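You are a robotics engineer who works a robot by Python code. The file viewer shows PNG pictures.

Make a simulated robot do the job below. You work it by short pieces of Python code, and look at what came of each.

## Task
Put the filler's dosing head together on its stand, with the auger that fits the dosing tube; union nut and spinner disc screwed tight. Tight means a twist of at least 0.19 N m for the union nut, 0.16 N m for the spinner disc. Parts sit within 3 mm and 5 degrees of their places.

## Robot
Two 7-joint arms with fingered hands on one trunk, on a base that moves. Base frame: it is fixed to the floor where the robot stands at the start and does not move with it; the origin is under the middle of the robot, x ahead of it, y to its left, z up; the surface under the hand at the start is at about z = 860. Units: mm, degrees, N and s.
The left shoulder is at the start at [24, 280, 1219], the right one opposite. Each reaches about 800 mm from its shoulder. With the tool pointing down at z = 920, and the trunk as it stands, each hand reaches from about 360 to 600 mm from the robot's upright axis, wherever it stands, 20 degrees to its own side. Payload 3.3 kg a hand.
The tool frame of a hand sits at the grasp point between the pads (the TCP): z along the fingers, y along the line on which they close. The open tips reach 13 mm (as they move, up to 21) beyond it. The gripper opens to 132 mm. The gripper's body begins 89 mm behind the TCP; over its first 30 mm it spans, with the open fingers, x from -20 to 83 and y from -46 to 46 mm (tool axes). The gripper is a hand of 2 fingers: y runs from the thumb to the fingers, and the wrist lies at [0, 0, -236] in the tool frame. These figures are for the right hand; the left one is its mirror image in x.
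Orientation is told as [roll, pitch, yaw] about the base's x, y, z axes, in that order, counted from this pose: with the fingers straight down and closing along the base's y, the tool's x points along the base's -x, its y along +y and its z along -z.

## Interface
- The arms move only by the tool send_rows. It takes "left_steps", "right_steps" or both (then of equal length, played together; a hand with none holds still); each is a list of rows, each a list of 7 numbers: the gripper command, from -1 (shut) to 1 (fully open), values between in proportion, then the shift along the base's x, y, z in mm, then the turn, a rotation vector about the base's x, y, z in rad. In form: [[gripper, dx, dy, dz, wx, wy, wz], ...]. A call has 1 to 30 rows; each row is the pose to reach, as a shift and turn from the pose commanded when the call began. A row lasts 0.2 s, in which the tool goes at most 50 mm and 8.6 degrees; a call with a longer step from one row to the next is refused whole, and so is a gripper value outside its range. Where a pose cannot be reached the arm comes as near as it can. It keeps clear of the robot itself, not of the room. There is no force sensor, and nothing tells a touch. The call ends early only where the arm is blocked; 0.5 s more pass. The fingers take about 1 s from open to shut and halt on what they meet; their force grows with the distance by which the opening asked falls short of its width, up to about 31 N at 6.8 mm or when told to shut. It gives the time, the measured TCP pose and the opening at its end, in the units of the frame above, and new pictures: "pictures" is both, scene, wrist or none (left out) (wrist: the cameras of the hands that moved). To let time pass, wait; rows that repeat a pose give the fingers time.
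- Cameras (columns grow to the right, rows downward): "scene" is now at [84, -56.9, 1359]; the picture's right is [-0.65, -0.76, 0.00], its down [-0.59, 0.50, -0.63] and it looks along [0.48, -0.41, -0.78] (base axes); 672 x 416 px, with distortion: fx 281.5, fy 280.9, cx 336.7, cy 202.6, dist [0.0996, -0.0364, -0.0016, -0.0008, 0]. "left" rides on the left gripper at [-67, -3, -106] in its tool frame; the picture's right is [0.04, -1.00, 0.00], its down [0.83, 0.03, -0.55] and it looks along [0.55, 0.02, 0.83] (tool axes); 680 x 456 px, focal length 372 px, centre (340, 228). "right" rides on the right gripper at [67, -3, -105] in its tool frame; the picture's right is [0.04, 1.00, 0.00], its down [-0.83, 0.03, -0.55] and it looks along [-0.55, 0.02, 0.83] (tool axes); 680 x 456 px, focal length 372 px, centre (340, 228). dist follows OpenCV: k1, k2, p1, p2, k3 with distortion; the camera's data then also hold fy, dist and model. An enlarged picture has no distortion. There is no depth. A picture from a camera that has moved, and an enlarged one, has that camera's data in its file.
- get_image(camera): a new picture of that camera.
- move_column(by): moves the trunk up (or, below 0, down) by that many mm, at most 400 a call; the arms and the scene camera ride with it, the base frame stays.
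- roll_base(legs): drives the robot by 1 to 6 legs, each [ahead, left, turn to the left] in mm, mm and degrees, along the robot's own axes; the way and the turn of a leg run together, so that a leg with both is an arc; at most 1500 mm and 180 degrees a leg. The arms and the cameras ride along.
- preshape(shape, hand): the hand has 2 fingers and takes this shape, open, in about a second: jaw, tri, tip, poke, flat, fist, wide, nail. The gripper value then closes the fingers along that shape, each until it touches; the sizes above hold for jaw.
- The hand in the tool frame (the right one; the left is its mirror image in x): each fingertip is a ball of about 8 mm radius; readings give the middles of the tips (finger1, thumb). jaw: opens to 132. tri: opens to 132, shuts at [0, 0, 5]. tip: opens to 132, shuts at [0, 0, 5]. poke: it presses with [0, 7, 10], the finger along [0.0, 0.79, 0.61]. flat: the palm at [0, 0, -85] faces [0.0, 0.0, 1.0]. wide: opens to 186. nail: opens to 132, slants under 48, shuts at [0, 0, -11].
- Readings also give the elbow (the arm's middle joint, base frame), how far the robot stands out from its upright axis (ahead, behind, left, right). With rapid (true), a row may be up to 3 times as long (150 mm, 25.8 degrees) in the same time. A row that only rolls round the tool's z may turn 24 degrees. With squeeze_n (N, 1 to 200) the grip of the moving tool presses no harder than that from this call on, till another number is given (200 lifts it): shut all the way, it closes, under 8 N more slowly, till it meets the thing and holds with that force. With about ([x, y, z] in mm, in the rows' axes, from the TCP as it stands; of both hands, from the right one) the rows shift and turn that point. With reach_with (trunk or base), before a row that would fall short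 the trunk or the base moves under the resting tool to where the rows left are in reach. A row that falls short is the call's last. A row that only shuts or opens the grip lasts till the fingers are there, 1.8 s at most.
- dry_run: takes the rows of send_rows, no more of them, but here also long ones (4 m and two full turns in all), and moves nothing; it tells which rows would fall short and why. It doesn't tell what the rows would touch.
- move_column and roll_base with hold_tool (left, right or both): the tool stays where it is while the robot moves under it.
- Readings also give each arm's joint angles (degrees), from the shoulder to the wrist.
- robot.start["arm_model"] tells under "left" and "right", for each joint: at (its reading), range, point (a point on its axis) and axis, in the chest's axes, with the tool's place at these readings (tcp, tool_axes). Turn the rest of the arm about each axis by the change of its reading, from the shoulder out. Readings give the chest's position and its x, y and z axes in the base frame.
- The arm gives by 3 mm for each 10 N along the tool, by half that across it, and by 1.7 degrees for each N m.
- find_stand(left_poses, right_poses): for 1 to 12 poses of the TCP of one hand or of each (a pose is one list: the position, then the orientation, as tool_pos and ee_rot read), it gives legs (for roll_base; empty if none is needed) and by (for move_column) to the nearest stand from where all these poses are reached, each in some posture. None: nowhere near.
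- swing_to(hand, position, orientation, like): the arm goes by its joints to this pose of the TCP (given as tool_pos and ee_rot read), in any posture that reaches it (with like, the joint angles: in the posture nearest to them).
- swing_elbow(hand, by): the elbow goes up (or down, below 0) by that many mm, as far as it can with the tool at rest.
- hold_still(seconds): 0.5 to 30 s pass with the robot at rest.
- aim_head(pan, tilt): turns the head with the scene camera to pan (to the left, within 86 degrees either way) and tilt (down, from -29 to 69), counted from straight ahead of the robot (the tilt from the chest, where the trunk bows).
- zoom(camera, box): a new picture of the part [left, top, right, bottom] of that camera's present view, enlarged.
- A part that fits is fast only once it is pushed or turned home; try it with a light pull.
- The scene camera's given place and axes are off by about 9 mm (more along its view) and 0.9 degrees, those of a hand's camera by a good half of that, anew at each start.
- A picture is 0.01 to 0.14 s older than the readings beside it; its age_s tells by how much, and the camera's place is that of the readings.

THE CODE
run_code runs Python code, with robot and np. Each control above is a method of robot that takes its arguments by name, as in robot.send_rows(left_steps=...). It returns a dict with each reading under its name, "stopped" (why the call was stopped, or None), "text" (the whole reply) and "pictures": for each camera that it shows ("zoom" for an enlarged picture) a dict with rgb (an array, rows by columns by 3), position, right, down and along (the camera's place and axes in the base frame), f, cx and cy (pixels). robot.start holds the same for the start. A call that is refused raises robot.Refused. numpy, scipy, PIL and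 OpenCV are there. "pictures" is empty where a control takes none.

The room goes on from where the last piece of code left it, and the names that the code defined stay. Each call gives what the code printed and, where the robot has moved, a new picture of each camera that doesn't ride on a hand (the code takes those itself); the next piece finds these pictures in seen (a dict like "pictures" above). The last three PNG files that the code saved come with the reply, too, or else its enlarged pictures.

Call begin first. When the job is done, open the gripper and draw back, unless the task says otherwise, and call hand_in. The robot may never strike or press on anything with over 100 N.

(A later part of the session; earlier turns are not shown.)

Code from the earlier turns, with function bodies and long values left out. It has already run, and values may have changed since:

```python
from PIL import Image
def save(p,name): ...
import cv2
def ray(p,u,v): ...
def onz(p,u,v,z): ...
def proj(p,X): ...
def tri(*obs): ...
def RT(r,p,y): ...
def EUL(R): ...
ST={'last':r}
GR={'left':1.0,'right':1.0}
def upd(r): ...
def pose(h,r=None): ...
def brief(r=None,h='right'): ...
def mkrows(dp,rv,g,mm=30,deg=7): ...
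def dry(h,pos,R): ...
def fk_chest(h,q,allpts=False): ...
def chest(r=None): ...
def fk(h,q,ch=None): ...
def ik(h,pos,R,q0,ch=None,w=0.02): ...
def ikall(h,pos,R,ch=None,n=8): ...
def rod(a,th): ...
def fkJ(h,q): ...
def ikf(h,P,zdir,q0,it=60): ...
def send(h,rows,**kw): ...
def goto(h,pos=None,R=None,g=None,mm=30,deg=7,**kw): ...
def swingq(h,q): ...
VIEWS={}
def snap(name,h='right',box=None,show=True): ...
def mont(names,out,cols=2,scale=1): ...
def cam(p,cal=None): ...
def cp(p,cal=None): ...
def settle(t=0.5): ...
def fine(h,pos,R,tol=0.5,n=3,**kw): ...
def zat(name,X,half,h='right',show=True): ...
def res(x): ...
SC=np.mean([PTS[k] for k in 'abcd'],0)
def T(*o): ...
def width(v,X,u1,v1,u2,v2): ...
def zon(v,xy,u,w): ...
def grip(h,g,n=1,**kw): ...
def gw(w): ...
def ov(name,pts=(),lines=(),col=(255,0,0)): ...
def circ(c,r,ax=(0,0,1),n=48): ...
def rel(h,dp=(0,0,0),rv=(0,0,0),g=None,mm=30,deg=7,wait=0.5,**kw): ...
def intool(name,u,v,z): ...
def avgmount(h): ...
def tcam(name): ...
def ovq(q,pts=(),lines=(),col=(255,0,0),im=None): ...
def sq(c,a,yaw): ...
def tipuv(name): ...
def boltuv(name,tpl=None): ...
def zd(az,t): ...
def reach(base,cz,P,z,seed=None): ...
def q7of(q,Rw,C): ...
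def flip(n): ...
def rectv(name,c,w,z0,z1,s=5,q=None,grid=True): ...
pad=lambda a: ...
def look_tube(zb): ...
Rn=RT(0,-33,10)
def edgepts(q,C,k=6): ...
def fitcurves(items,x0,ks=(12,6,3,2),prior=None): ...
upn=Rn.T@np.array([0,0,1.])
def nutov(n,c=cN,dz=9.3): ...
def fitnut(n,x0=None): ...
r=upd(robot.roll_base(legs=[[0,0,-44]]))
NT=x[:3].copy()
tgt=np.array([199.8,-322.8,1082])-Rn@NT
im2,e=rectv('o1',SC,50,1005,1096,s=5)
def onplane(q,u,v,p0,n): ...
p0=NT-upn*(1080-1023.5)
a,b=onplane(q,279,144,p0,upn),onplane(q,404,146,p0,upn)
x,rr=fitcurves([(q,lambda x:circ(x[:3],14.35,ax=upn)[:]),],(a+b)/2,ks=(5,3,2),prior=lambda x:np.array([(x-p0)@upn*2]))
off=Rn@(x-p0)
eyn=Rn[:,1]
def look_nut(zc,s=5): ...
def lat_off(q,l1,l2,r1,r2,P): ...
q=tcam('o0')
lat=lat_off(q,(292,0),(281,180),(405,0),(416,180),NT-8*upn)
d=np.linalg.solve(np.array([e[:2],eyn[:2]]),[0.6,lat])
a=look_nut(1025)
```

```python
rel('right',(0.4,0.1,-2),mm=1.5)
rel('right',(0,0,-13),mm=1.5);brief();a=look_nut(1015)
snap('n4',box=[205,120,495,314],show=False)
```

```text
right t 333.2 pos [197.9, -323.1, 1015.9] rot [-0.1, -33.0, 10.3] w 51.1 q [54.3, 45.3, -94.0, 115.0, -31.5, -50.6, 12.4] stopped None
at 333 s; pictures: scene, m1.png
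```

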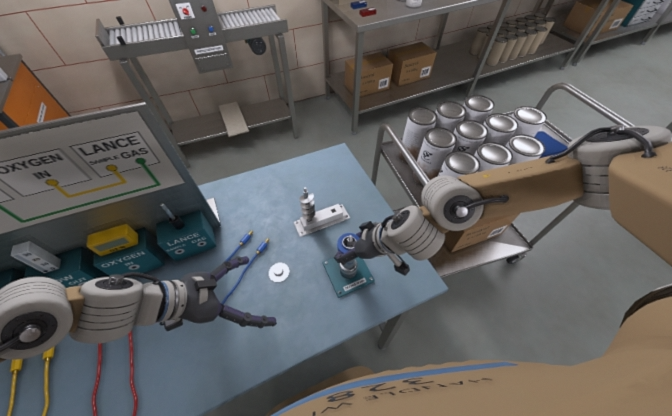

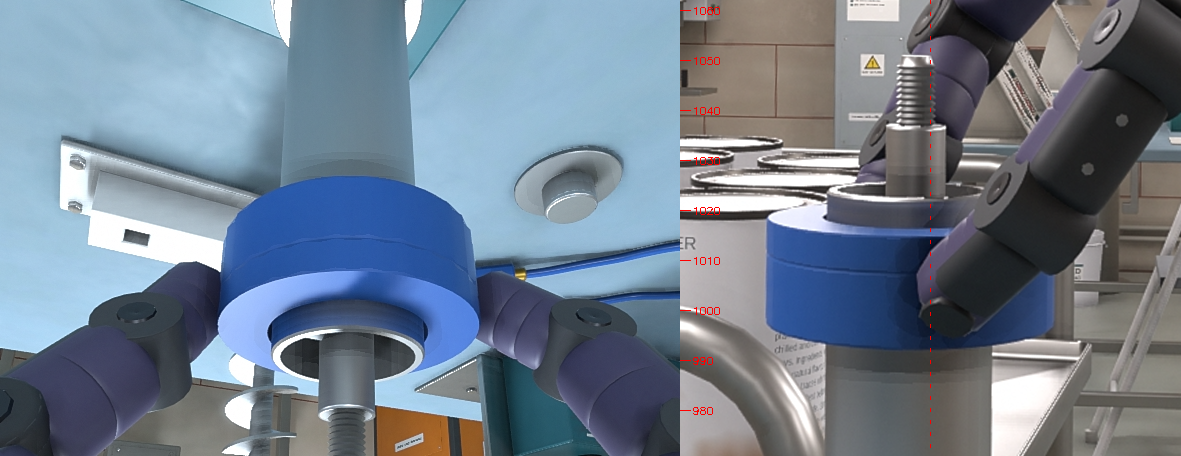

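```python
rel('right',(0,0,-40),mm=4);brief();a=look_nut(975)
goto('left',(225,-95,935),RT(0,45,85),mm=20);settle(1);brief(h='left')
rel('right',(0,0,-40),mm=4);brief();b=look_nut(925)
Image.fromarray(np.vstack([a,b])).save('m1.png')
snap('l1','left')
```

```text
right t 336.2 pos [198.7, -322.2, 974.0] rot [-0.1, -33.0, 10.3] w 51.1 q [49.6, 43.3, -97.3, 107.3, -18.3, -48.0, 1.6] stopped None
left t 338.5 pos [224.1, -95.6, 936.6] rot [0.0, 45.0, 85.2] w 131.9 q [52.1, 26.1, -105.9, 76.8, -13.5, 3.3, -42.0] stopped None
right t 341.3 pos [199.1, -322.7, 934.1] rot [-0.1, -33.0, 10.3] w 51.4 q [45.7, 39.8, -100.2, 98.3, -8.7, -43.8, -5.1] stopped None
at 341 s; pictures: scene, m1.png, l1.png
```

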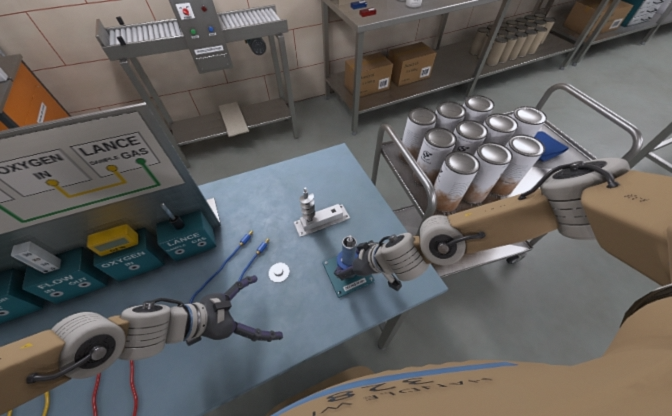

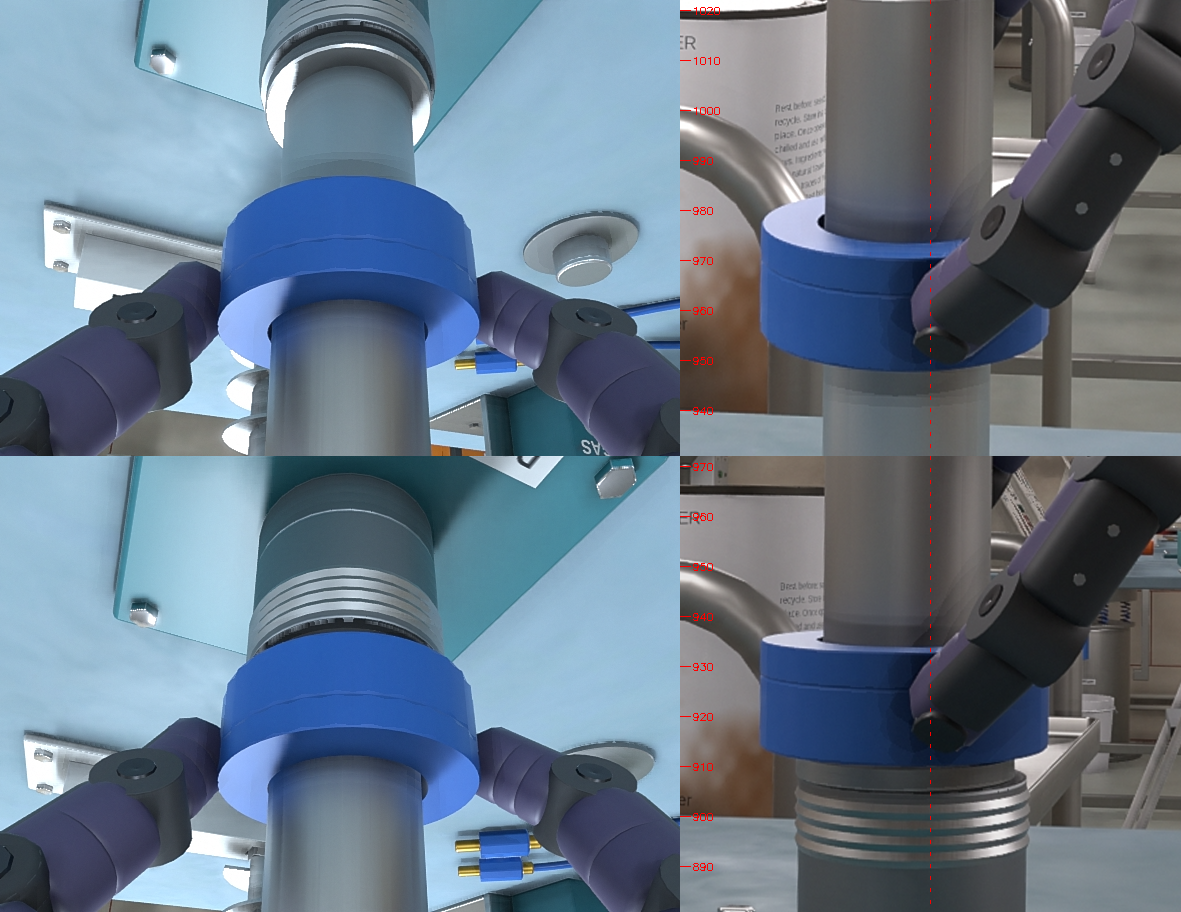

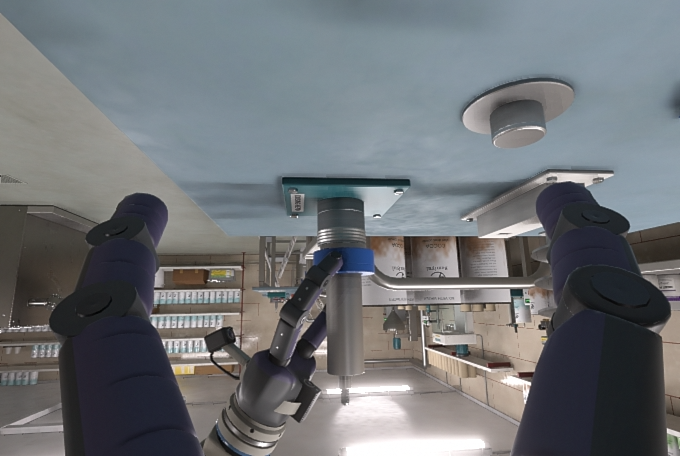

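```python
LB=None
def lview(name='o1'):
    global LB
    p=snap(name,'left',box=LB,show=False);return p
u,v=proj(cp('l1'),(199,-323,912));LB=[u-57,v-38,u+57,v+38]
lview('lref');LQ=cp('lref')
def nutz(name='o1',show=False):
    q=dict(LQ);q['rgb']=VIEWS[name]['rgb']
    im,_=rectv(None,SC,45,880,944,s=8,q=q,grid=False);f=im.astype(int)
    m=(f[...,2]-f[...,0]>55)&(f[...,2]-f[...,1]>30)
    cols=np.where(m.sum(0)>40)[0];l,r_=cols.min(),cols.max()
    out=[]
    for c_ in (l+24,(l+r_)//2,r_-24):
        rows=np.where(m[:,c_-2:c_+3].mean(1)>0.5)[0];out.append((944-rows.max()/8) if len(rows) else np.nan)
    return dict(l=l/8-45,r=r_/8-45,c=(l+r_)/16-45,bot=np.round(out,2)),im
print(nutz('lref')[0])
rel('right',(-1.6,0.0,-1),mm=1.5)
ims=[]
for dz in (-2,-2,-2,-2):
    rel('right',(0,0,dz),mm=1);lview();r_,im=nutz();ims.append(im);print(pose('right')[0],r_)
mont(ims,'m1.png')
```

```text
{'l': np.float64(-34.0), 'r': np.float64(23.375), 'c': np.float64(-5.3125), 'bot': array([912.75, 910.38, 912.62])}
[ 196.8 -322.3  931. ] {'l': np.float64(-32.625), 'r': np.float64(24.5), 'c': np.float64(-4.0625), 'bot': array([909.88, 907.38, 909.75])}
[ 197.3 -324.6  929.3] {'l': np.float64(-32.5), 'r': np.float64(24.5), 'c': np.float64(-4.0), 'bot': array([908.88, 906.38, 908.62])}
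[ 196.5 -323.7  928.5] {'l': np.float64(-32.375), 'r': np.float64(24.75), 'c': np.float64(-3.8125), 'bot': array([907.88, 905.25, 907.62])}
[ 197.2 -322.6  926.5] {'l': np.float64(-32.25), 'r': np.float64(24.875), 'c': np.float64(-3.6875), 'bot': array([906.62, 904.  , 906.38])}
at 347 s; pictures: scene, m1.png
```

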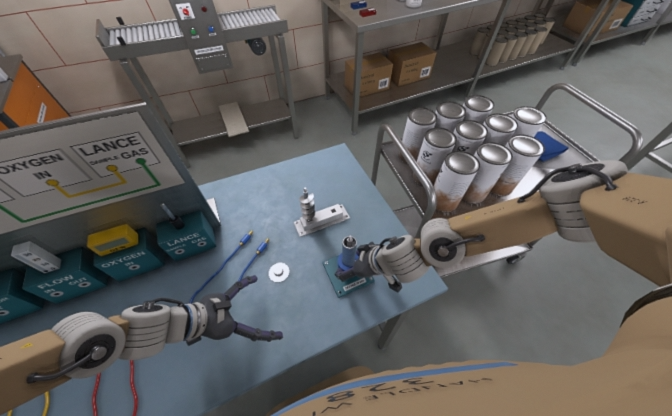

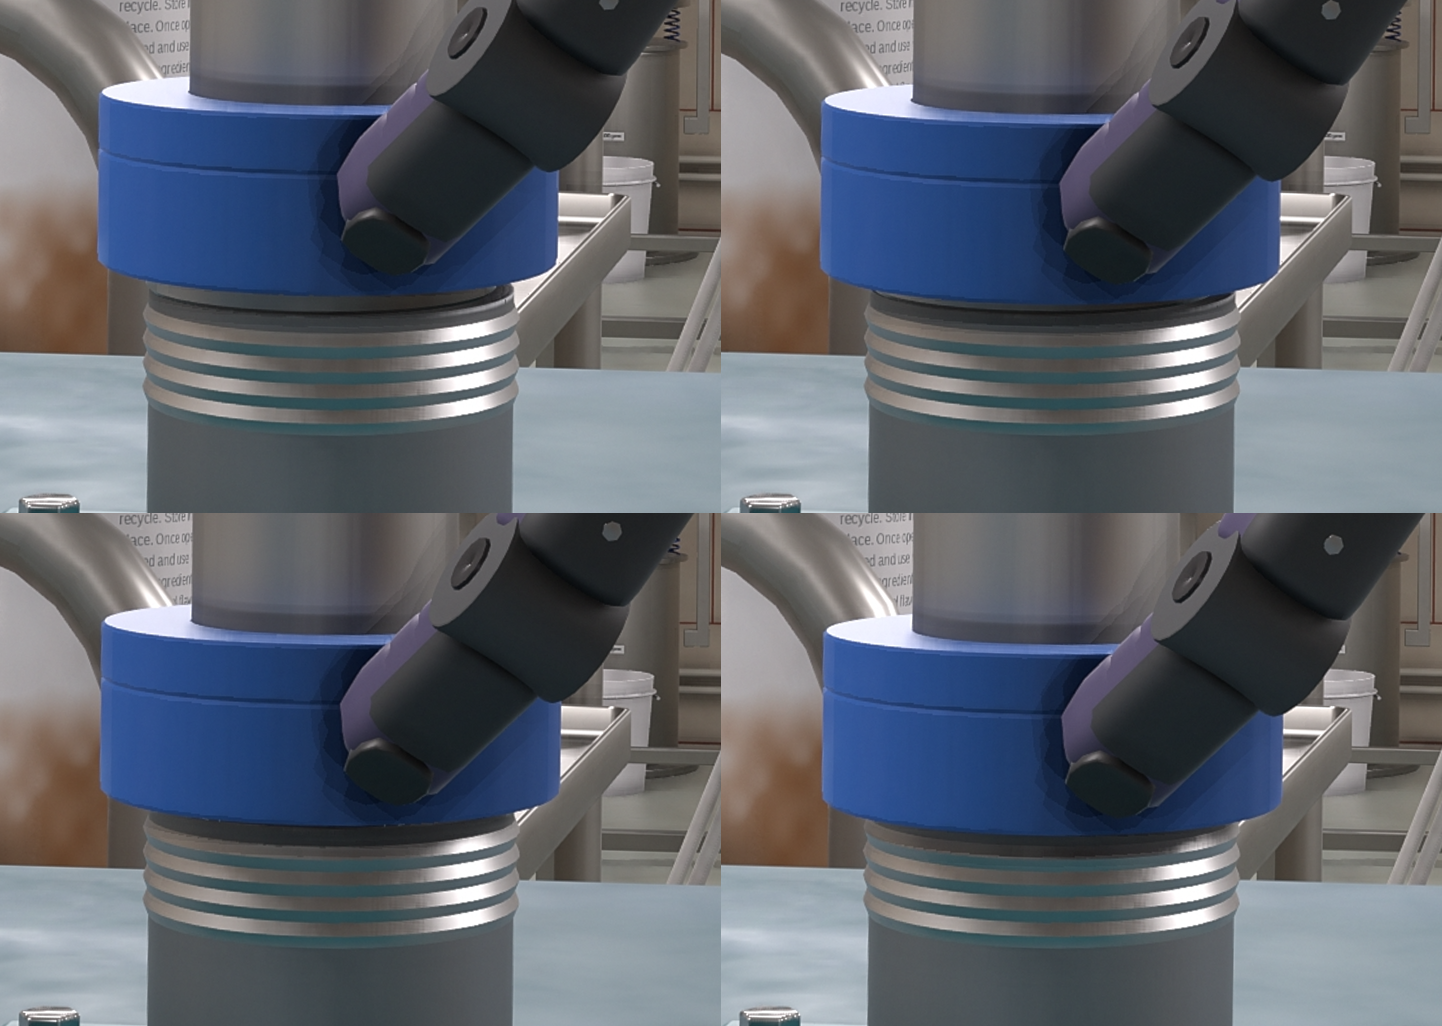

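```python
ims=[]
for dz in (2,-2,-2,-2):
    rel('right',(0,0,dz),mm=1);lview();r_,im=nutz();ims.append(im);print(pose('right')[0],ST['last']['right_ee_rot'],r_)
mont(ims,'m1.png')
snap('o0',box=[190,40,510,300])
```

```text
[ 197.  -322.6  926.9] [0.1, -33.0, 10.4] {'l': np.float64(-32.125), 'r': np.float64(25.0), 'c': np.float64(-3.5625), 'bot': array([906.5 , 904.  , 906.25])}
[ 197.2 -322.6  926.4] [-0.1, -33.1, 10.2] {'l': np.float64(-32.25), 'r': np.float64(24.875), 'c': np.float64(-3.6875), 'bot': array([906.5 , 903.88, 906.38])}
[ 197.3 -322.4  926. ] [0.0, -33.2, 10.2] {'l': np.float64(-32.25), 'r': np.float64(24.75), 'c': np.float64(-3.75), 'bot': array([906.5 , 925.75, 906.38])}
[ 197.3 -322.3  925.9] [0.0, -33.2, 10.2] {'l': np.float64(-32.5), 'r': np.float64(24.5), 'c': np.float64(-4.0), 'bot': array([906.62, 925.88, 906.5 ])}
at 352 s; pictures: scene, m1.png, o0.png
```

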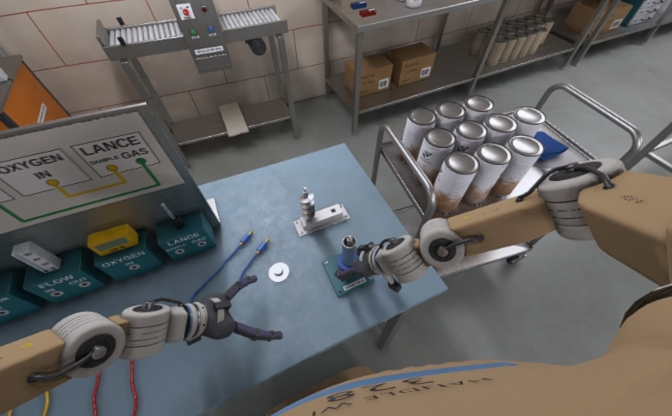

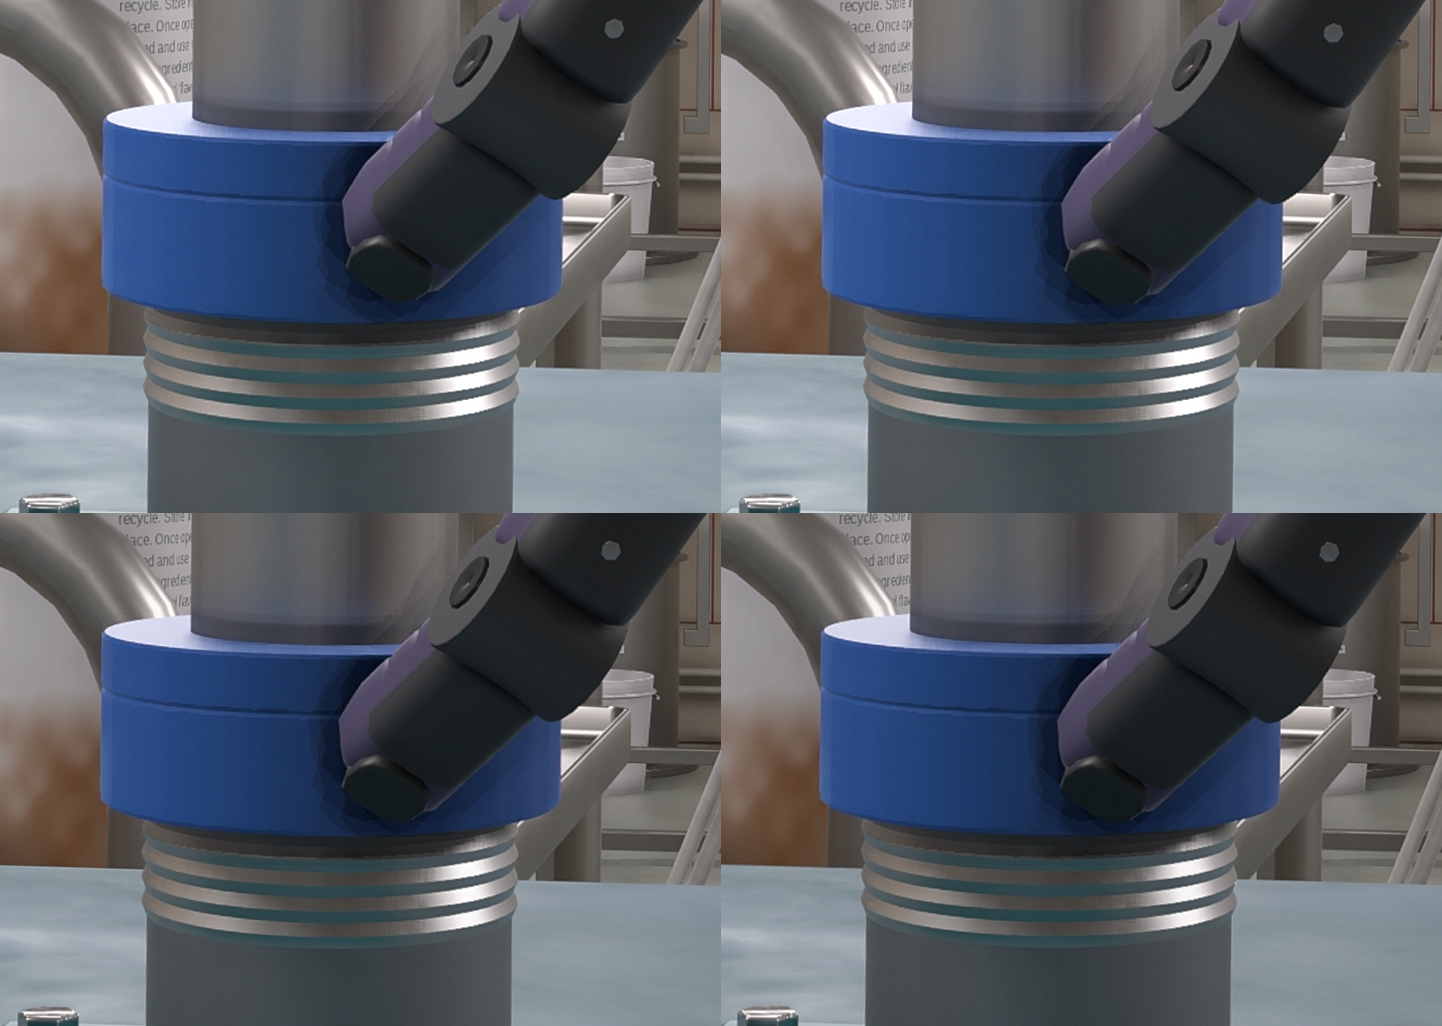

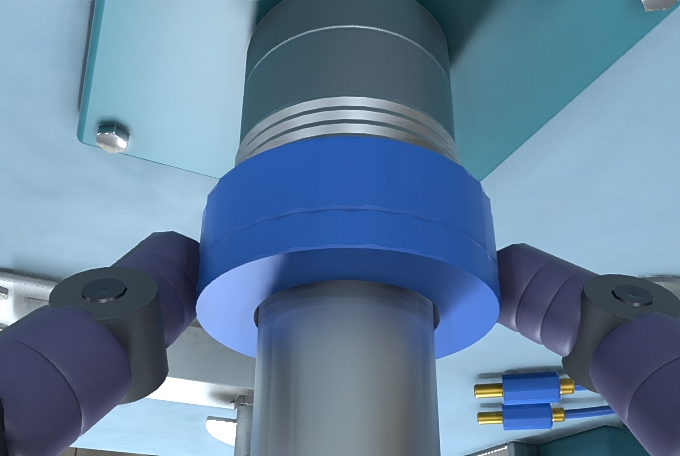

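```python
rel('right',(0,0,3.5),mm=1);lview();print(nutz()[0])
def yawnow(h='right'):
    z=pose(h)[1][:,2];return np.degrees(np.arctan2(z[1],z[0]))
def turnrows(ang,dz,g,step=6):
    n=int(np.ceil(abs(ang)/step));return [[g,0,0,dz*(i+1)/n,0,0,np.radians(ang)*(i+1)/n] for i in range(n)]
def about_now():
    a=pose('right')[1]@NT;return [float(a[0]),float(a[1]),0.]
print(about_now())
rows=[[float(x) for x in w] for w in turnrows(-70,-0.6,-1,5)]
print(robot.dry_run(right_steps=rows,about=about_now())['text'])
r=send('right',rows,about=about_now());settle();brief();print(yawnow())
lview();r_,im=nutz();print(r_);Image.fromarray(im).save('m1.png')
snap('o0',box=[190,40,510,300])
```

```text
{'l': np.float64(-32.5), 'r': np.float64(24.5), 'c': np.float64(-4.0), 'bot': array([906.62, 904.  , 906.38])}
[2.216220021571909, -0.4366476368098919, 0.0]
every row is in reach
right fingertips at the last pose, as now bent (base frame): [[230.0, -307.0, 920.0], [171.0, -341.0, 920.0]]
right t 356.9 pos [199.1, -320.2, 926.0] rot [0.0, -33.0, -59.9] w 51.1 q [28.1, 12.0, -73.0, 78.5, -1.4, -90.1, 24.3] stopped None
-59.9
{'l': np.float64(-23.375), 'r': np.float64(24.75), 'c': np.float64(0.6875), 'bot': array([911.75, 925.38, 905.88])}
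at 357 s; pictures: scene, m1.png, o0.png
```

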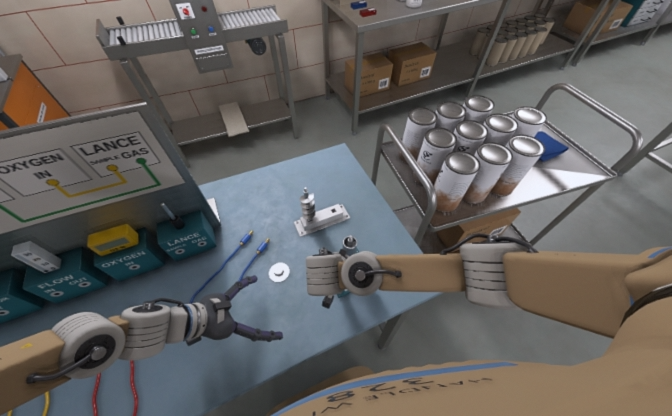

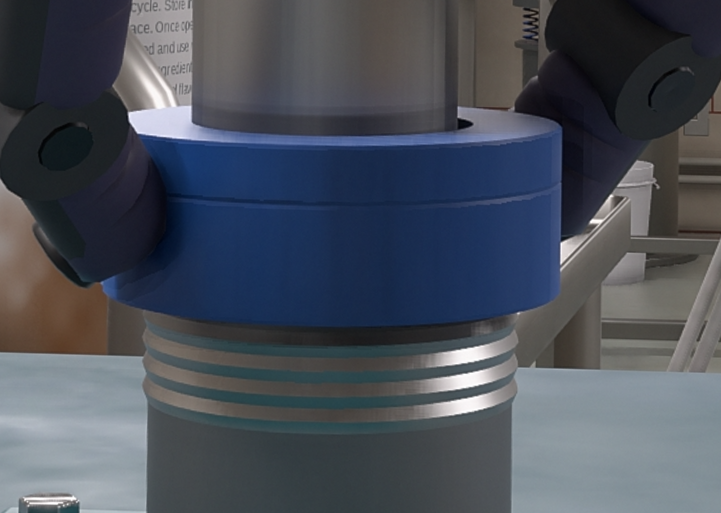

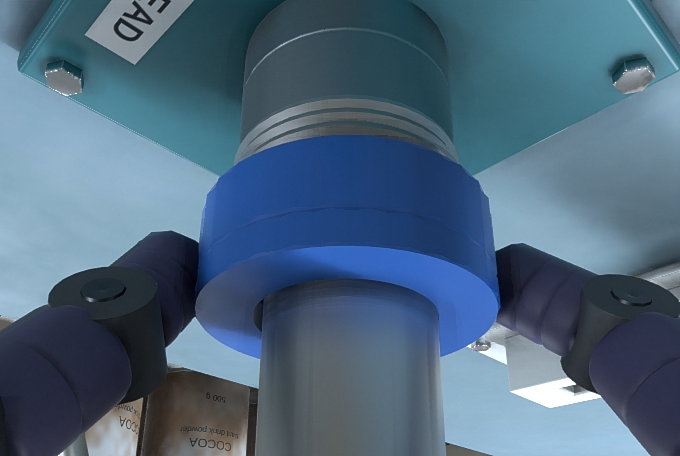

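```python
def nutz(name='o1'):
    q=dict(LQ);q['rgb']=VIEWS[name]['rgb']
    im,_=rectv(None,SC,45,880,944,s=8,q=q,grid=False);f=im.astype(float)
    b=(f[...,2]-f[...,1])/(f.sum(2)+20)
    prof=b[:,300:360].mean(1);m=prof>0.12;rows=np.where(m[:470])[0]
    # the stand's thread bottom as a fixed reference
    return round(944-rows.max()/8,2),im
print(nutz('lref')[0],nutz()[0])
def F(rows): return [[float(x) for x in w] for w in rows]
def back(to=90):
    grip('right',gw(62));grip('right',gw(76))
    ang=to-yawnow();rows=F(turnrows(ang,0,GR['right'],8))
    t=robot.dry_run(right_steps=rows,about=about_now())['text']
    if 'every row is in reach' not in t: print(t);return False
    r=send('right',rows,about=about_now());settle()
    if r['stopped'] or 'short' in r['text']: print('!!',r['text']);return False
    return True
ok=back(90);brief();print(ST['last']['right_elbow'],yawnow())
lview();z,im=nutz();print(z)
snap('o0',box=[160,40,540,300],show=False);snap('l1','left')
Image.fromarray(np.hstack([nutov('o0'),im[:456]])).save('m1.png')
```

```text
910.12 903.25
right t 364.5 pos [199.2, -326.6, 925.2] rot [0.1, -33.3, 90.2] w 76.4 q [67.0, 23.8, -125.2, 55.2, -24.4, 34.0, -57.9] stopped None
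[40.0, -482.5, 1337.1] 90.38214136352727
903.25
at 365 s; pictures: scene, l1.png, m1.png
```

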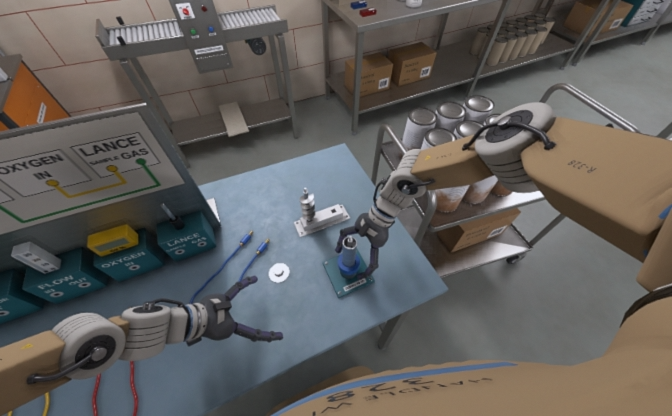

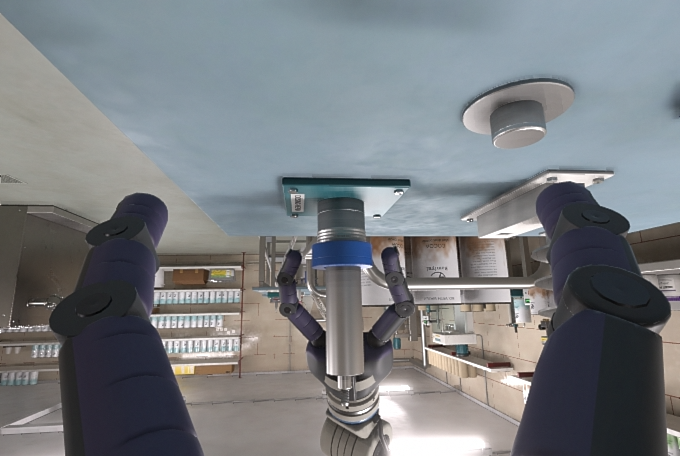

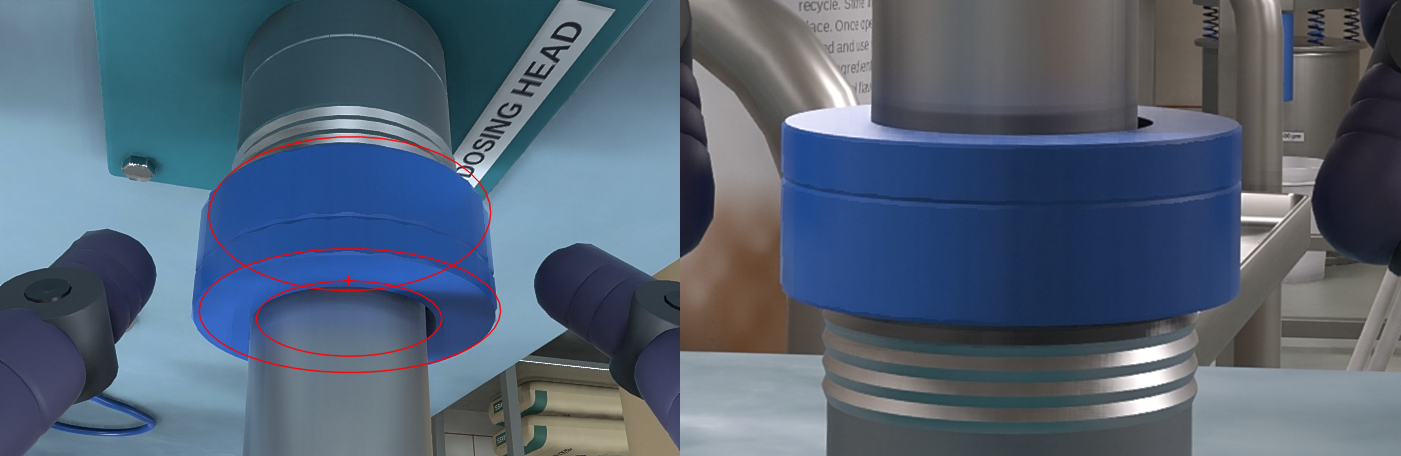

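```python
rel('right',(0.5,0.5,1.0),mm=1)
def stroke(ang=-150,sq=10,pitch=3.0,step=6):
    grip('right',gw(64));grip('right',-1,squeeze_n=sq);settle()
    y0=yawnow();w0=ST['last']['right_gripper_width'];snap('s0',box=[190,60,510,274],show=False)
    rows=F(turnrows(ang,pitch*ang/360,-1,step))
    r=send('right',rows,about=about_now());settle()
    if r['stopped'] or 'short' in r['text']: print('!!',r['text'])
    y1=yawnow();snap('s1',box=[190,60,510,274],show=False);lview();z,im=nutz()
    print('yaw %.1f -> %.1f lag %.2f'%(y0,y1,y1-y0-ang),'w',w0,ST['last']['right_gripper_width'],'nut z',z,'tcp',pose('right')[0])
    return z,im
z,im=stroke()
Image.fromarray(np.hstack([VIEWS['s0']['rgb'],VIEWS['s1']['rgb'],im[:456,60:620]])).save('m1.png')
```

```text
yaw 90.4 -> -59.8 lag -0.18 w 52.3 52.1 nut z 901.88 tcp [ 198.5 -321.2  923. ]
at 374 s; pictures: scene, m1.png
```

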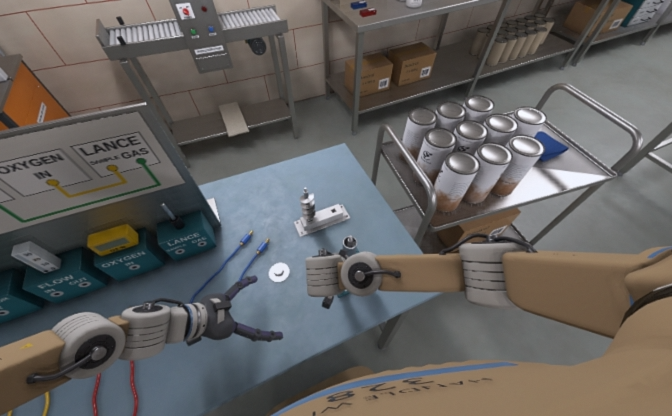

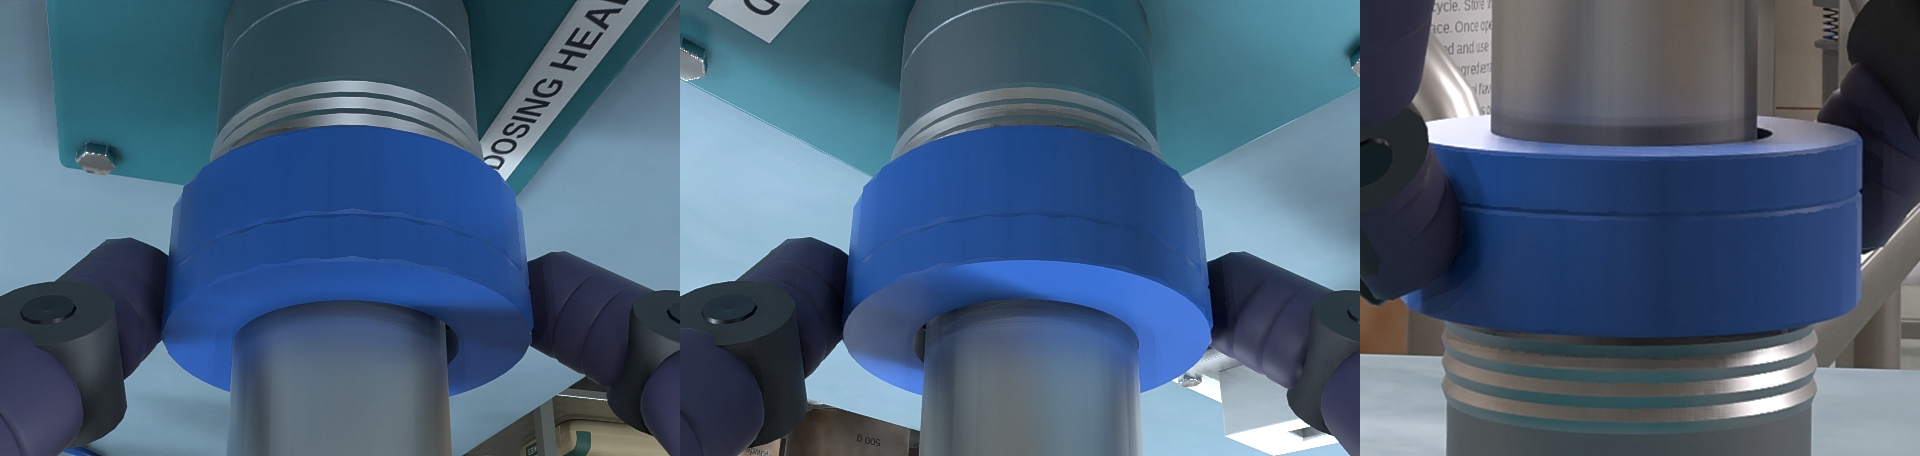

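```python
ZL=[z];ims=[]
for k in range(4):
    if not back(90): break
    z,im=stroke(pitch=3.2);ims.append(im[:456]);ZL.append(z)
    if ZL[-2]-ZL[-1]<0.95: break
print(ZL);mont(ims,'m1.png')
```

```text
yaw 90.1 -> -60.5 lag -0.55 w 52.4 52.4 nut z 900.75 tcp [ 198.8 -318.9  923.1]
yaw 90.6 -> -59.6 lag -0.17 w 52.5 52.7 nut z 899.25 tcp [ 199.6 -320.2  922.1]
yaw 90.0 -> -60.1 lag -0.08 w 52.6 52.8 nut z 897.75 tcp [ 198.9 -319.1  920.1]
yaw 90.4 -> -60.4 lag -0.75 w 52.7 52.7 nut z 896.62 tcp [ 197.6 -320.1  919.3]
[np.float64(901.88), np.float64(900.75), np.float64(899.25), np.float64(897.75), np.float64(896.62)]
at 438 s; pictures: scene, m1.png
```

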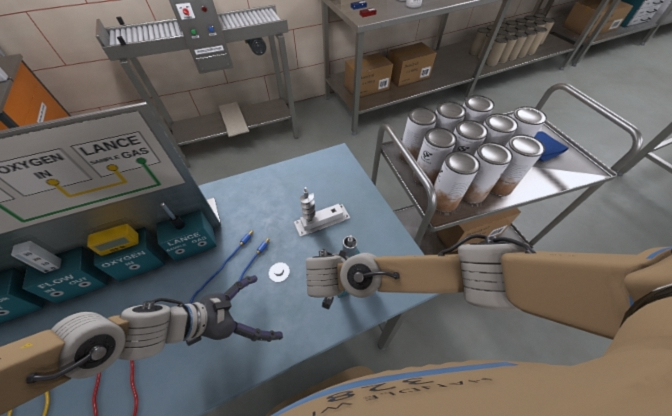

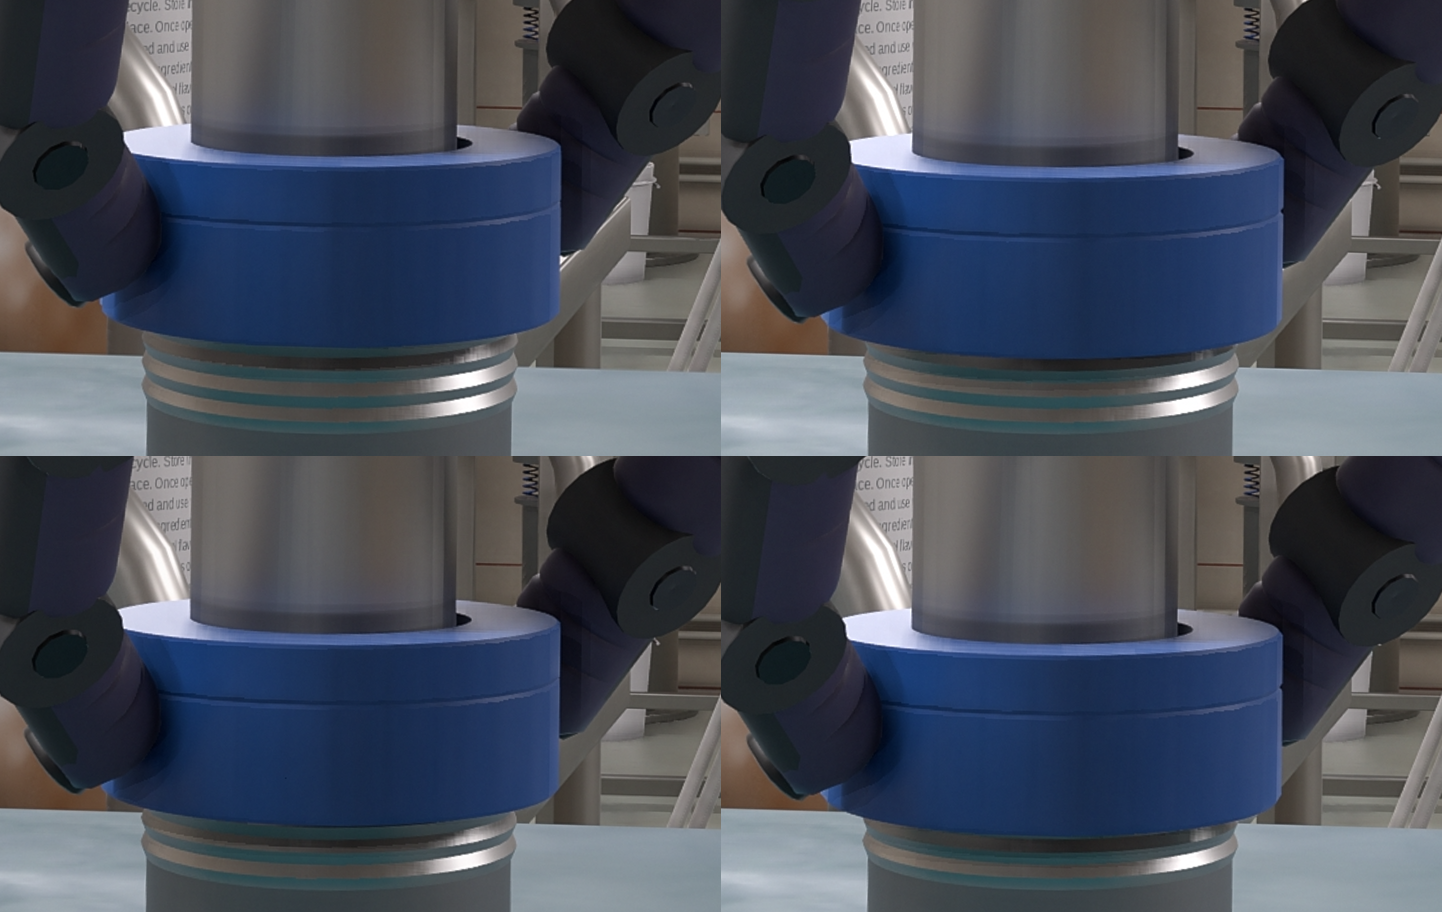

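```python
ims=[]
for k in range(2):
    if not back(90): break
    z,im=stroke(pitch=3.2);ims.append(np.hstack([VIEWS['s0']['rgb'],VIEWS['s1']['rgb'],im[:456,60:620]]));ZL.append(z)
    if ZL[-2]-ZL[-1]<0.95: break
print(ZL);mont(ims,'m1.png',cols=1)
```

```text
yaw 89.8 -> -60.1 lag 0.12 w 52.6 52.3 nut z 895.25 tcp [ 196.9 -320.8  917.9]
yaw 90.4 -> -59.4 lag 0.25 w 52.3 52.2 nut z 894.38 tcp [ 197.9 -318.8  917.1]
[np.float64(901.88), np.float64(900.75), np.float64(899.25), np.float64(897.75), np.float64(896.62), np.float64(895.25), np.float64(894.38)]
at 471 s; pictures: scene, m1.png
```

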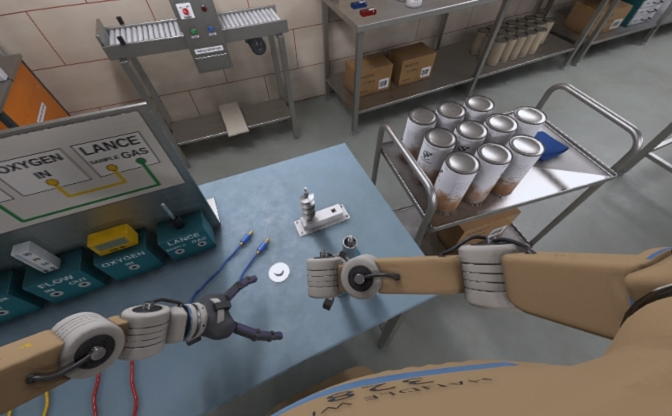

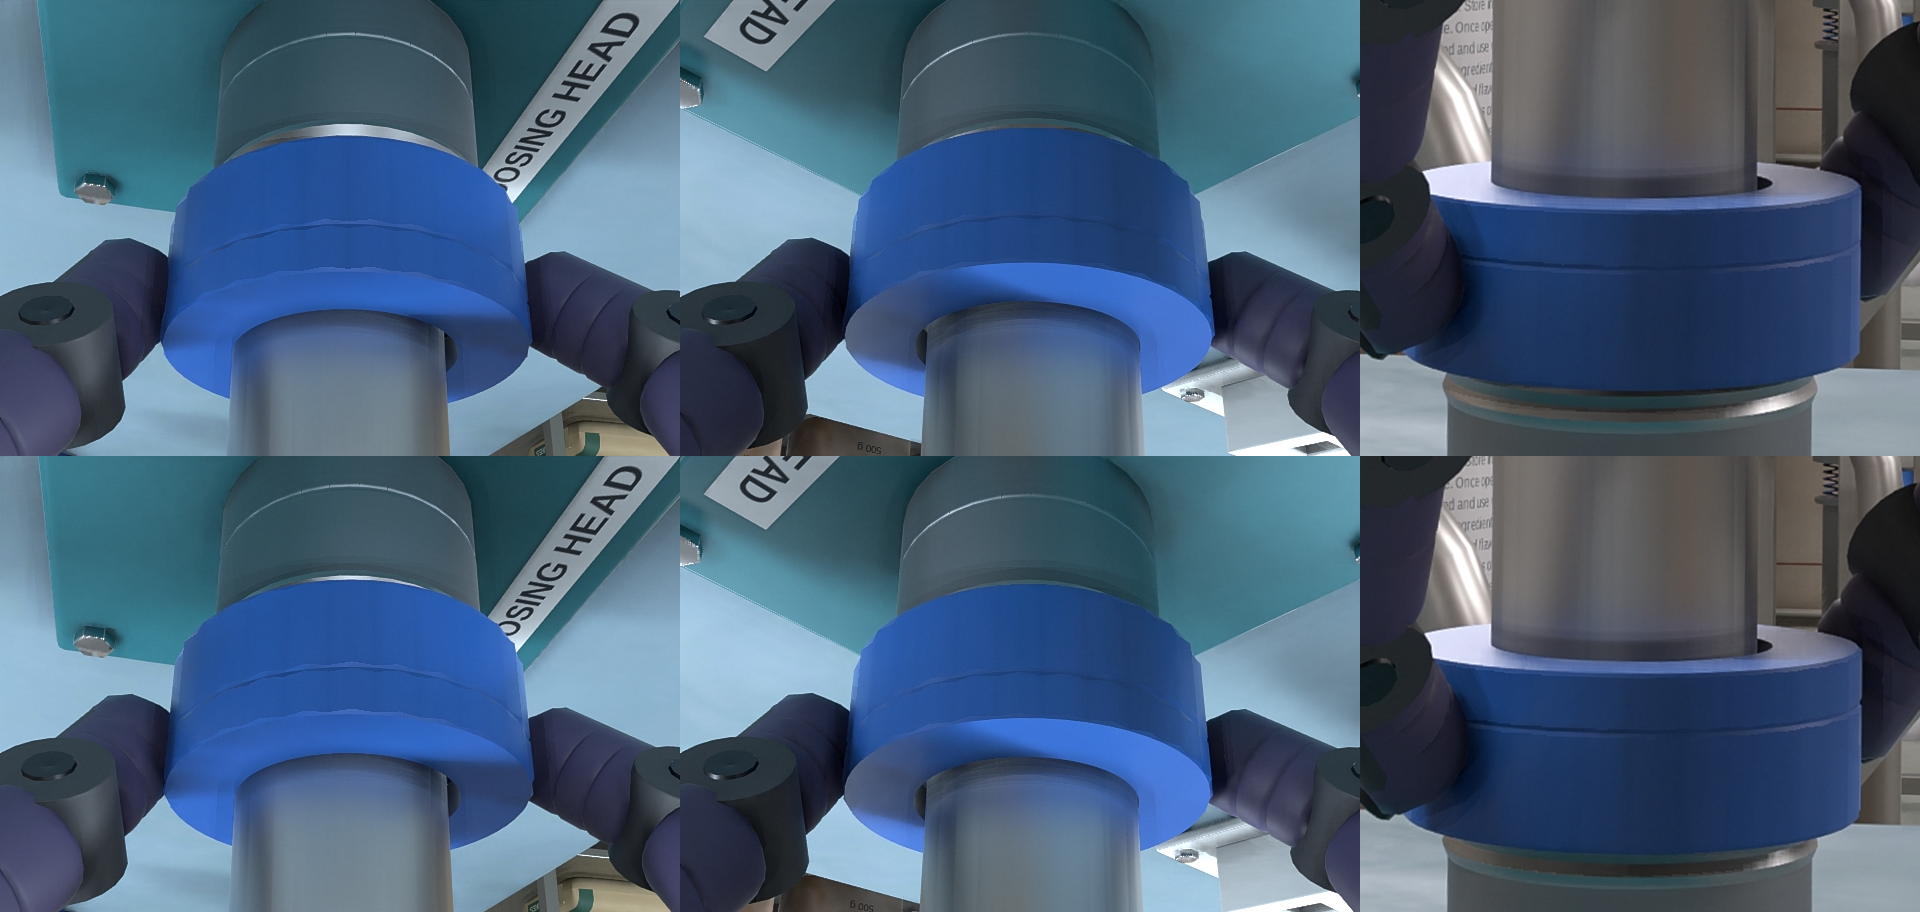

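```python
def gray(n): return cv2.cvtColor(np.ascontiguousarray(VIEWS[n]['rgb']).astype(np.uint8),cv2.COLOR_RGB2GRAY)
snap('u0');ya=yawnow();brief();snap('v0',box=[190,60,510,274],show=False)
grip('right',gw(62));settle();snap('u1');print(yawnow()-ya);brief();snap('v1',box=[190,60,510,274],show=False)
mont(['v0','v1'],'m1.png')
```

```text
right t 471.3 pos [197.9, -318.8, 917.1] rot [-0.1, -33.0, -59.2] w 52.2 q [28.0, 11.6, -74.3, 76.5, 0.6, -88.3, 23.0] stopped None
-0.5836047514629001
right t 473.4 pos [198.8, -319.9, 916.6] rot [-0.2, -33.0, -59.6] w 61.6 q [28.0, 11.3, -73.9, 75.9, 0.6, -88.2, 22.9] stopped None
at 473 s; pictures: scene, u0.png, u1.png, m1.png
```

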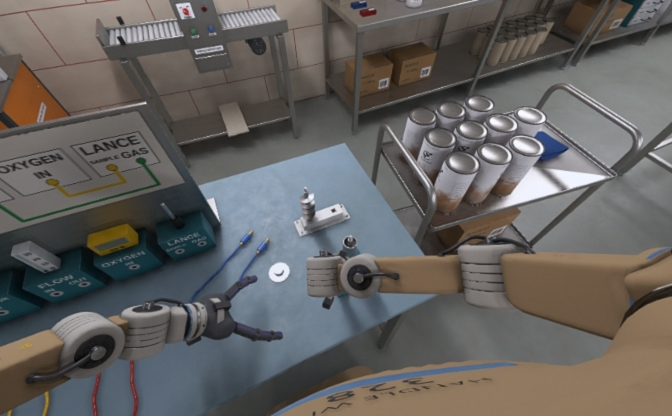

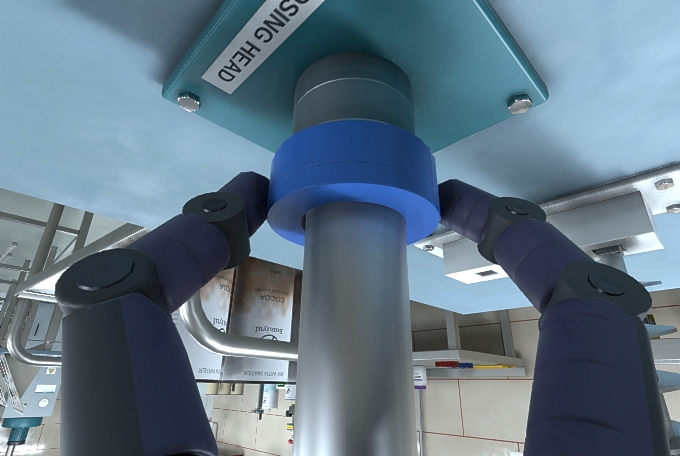

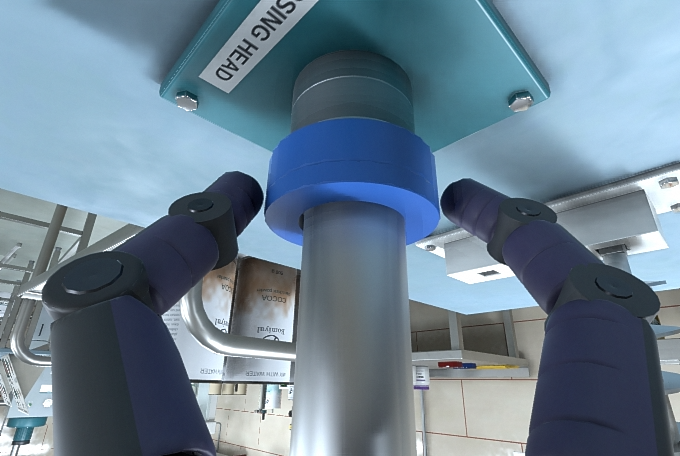

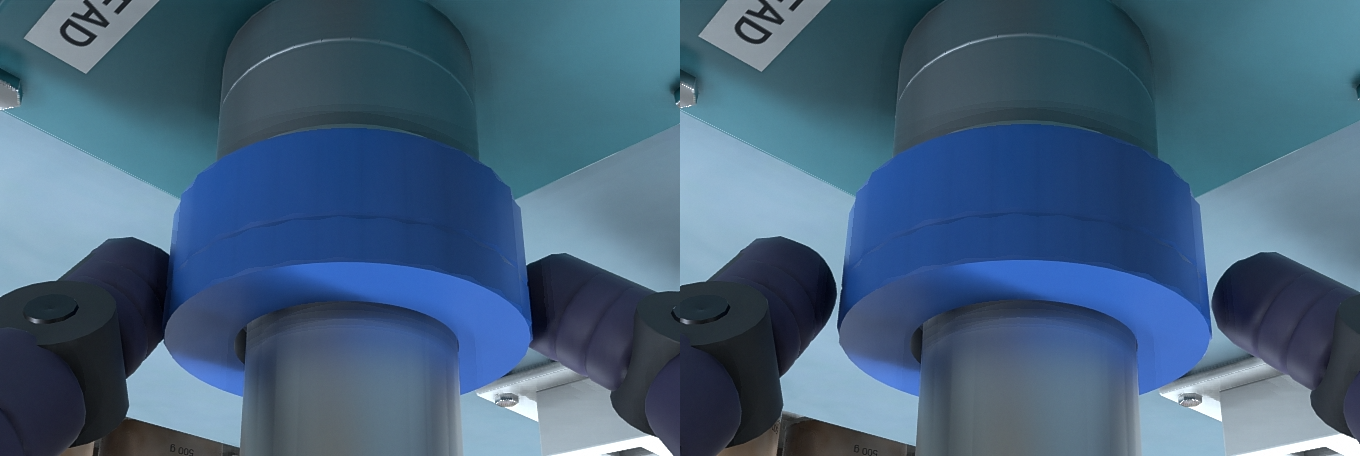

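```python
back(80);brief()
snap('w0',box=[190,60,510,274],show=False)
x,ax,rr=fitnut('w0');print(x,Rn@(x[:3]-NT))
grip('right',gw(64));grip('right',-1,squeeze_n=10);grip('right',-1,n=2,squeeze_n=22);settle();brief()
def farshift(a,b,mask):
    ga,gb=gray(a),gray(b);p=cv2.goodFeaturesToTrack(ga,200,0.01,5,mask=mask)
    p2,st,_=cv2.calcOpticalFlowPyrLK(ga,gb,p,None,winSize=(15,15),maxLevel=3);p3,st2,_=cv2.calcOpticalFlowPyrLK(gb,ga,p2,None,winSize=(15,15),maxLevel=3)
    ok=(st.ravel()==1)&(np.linalg.norm(p3-p,axis=2).ravel()<0.3);return p[ok,0],p2[ok,0]
snap('x0');snap('y0',box=[250,100,460,241],show=False);Y0=yawnow();YL=[Y0]
for i in range(1,5):
    send('right',F(turnrows(-2,0,-1,1)),about=about_now());settle()
    snap('x%d'%i,show=False);snap('y%d'%i,box=[250,100,460,241],show=False);YL.append(yawnow());print(i,yawnow()-Y0+2*i,ST['last']['right_gripper_width'],ST['last']['right_fingertips'])
def unwrap(n,x):
    q=tcam(n);th=np.radians(np.arange(-60,60,0.2));e1=np.cross([0,1,0],upn);e1*=np.sign(e1[0]);hs=np.arange(2,-23,-0.2)
    X=x[:3]+hs[:,None,None]*upn+28.5*(np.cos(th)[None,:,None]*e1+np.sin(th)[None,:,None]*np.array([0,1.,0]))
    uv=proj(q,X).astype(np.float32);im=cv2.remap(np.ascontiguousarray(q['rgb']).astype(np.float32),uv[...,0],uv[...,1],cv2.INTER_CUBIC)
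    g=im.mean(2);g=g-cv2.GaussianBlur(g,(0,0),12);return np.clip(128+g*14,0,255).astype(np.uint8)
Image.fromarray(np.vstack([unwrap('y%d'%i,x) for i in range(5)])).resize((1200,1250)).save('m1.png')
```

```text
right t 479.5 pos [198.4, -324.0, 915.8] rot [0.3, -33.3, 79.8] w 75.9 q [64.7, 28.6, -121.2, 62.4, -21.4, 24.6, -50.3] stopped None
[-4.65 -2.25 -4.55 -0.01  0.  ] [-0.44 -1.52  2.08]
right t 482.7 pos [198.2, -323.8, 915.1] rot [0.2, -33.3, 79.8] w 51.5 q [64.6, 28.6, -121.1, 62.4, -21.3, 24.5, -50.3] stopped None
1 0.035719844616494356 51.2 [[0.2, 33.1, 5.4], [-0.1, -33.7, 4.3]]
2 0.6357198446164887 51.2 [[0.2, 33.1, 5.4], [0.6, -35.1, 5.7]]
3 0.7704686836856638 51.2 [[0.2, 33.1, 5.4], [0.6, -35.1, 5.7]]
4 0.7052383070758026 51.5 [[0.7, 31.3, 4.0], [0.6, -35.1, 5.7]]
at 487 s; pictures: scene, x0.png, m1.png
```

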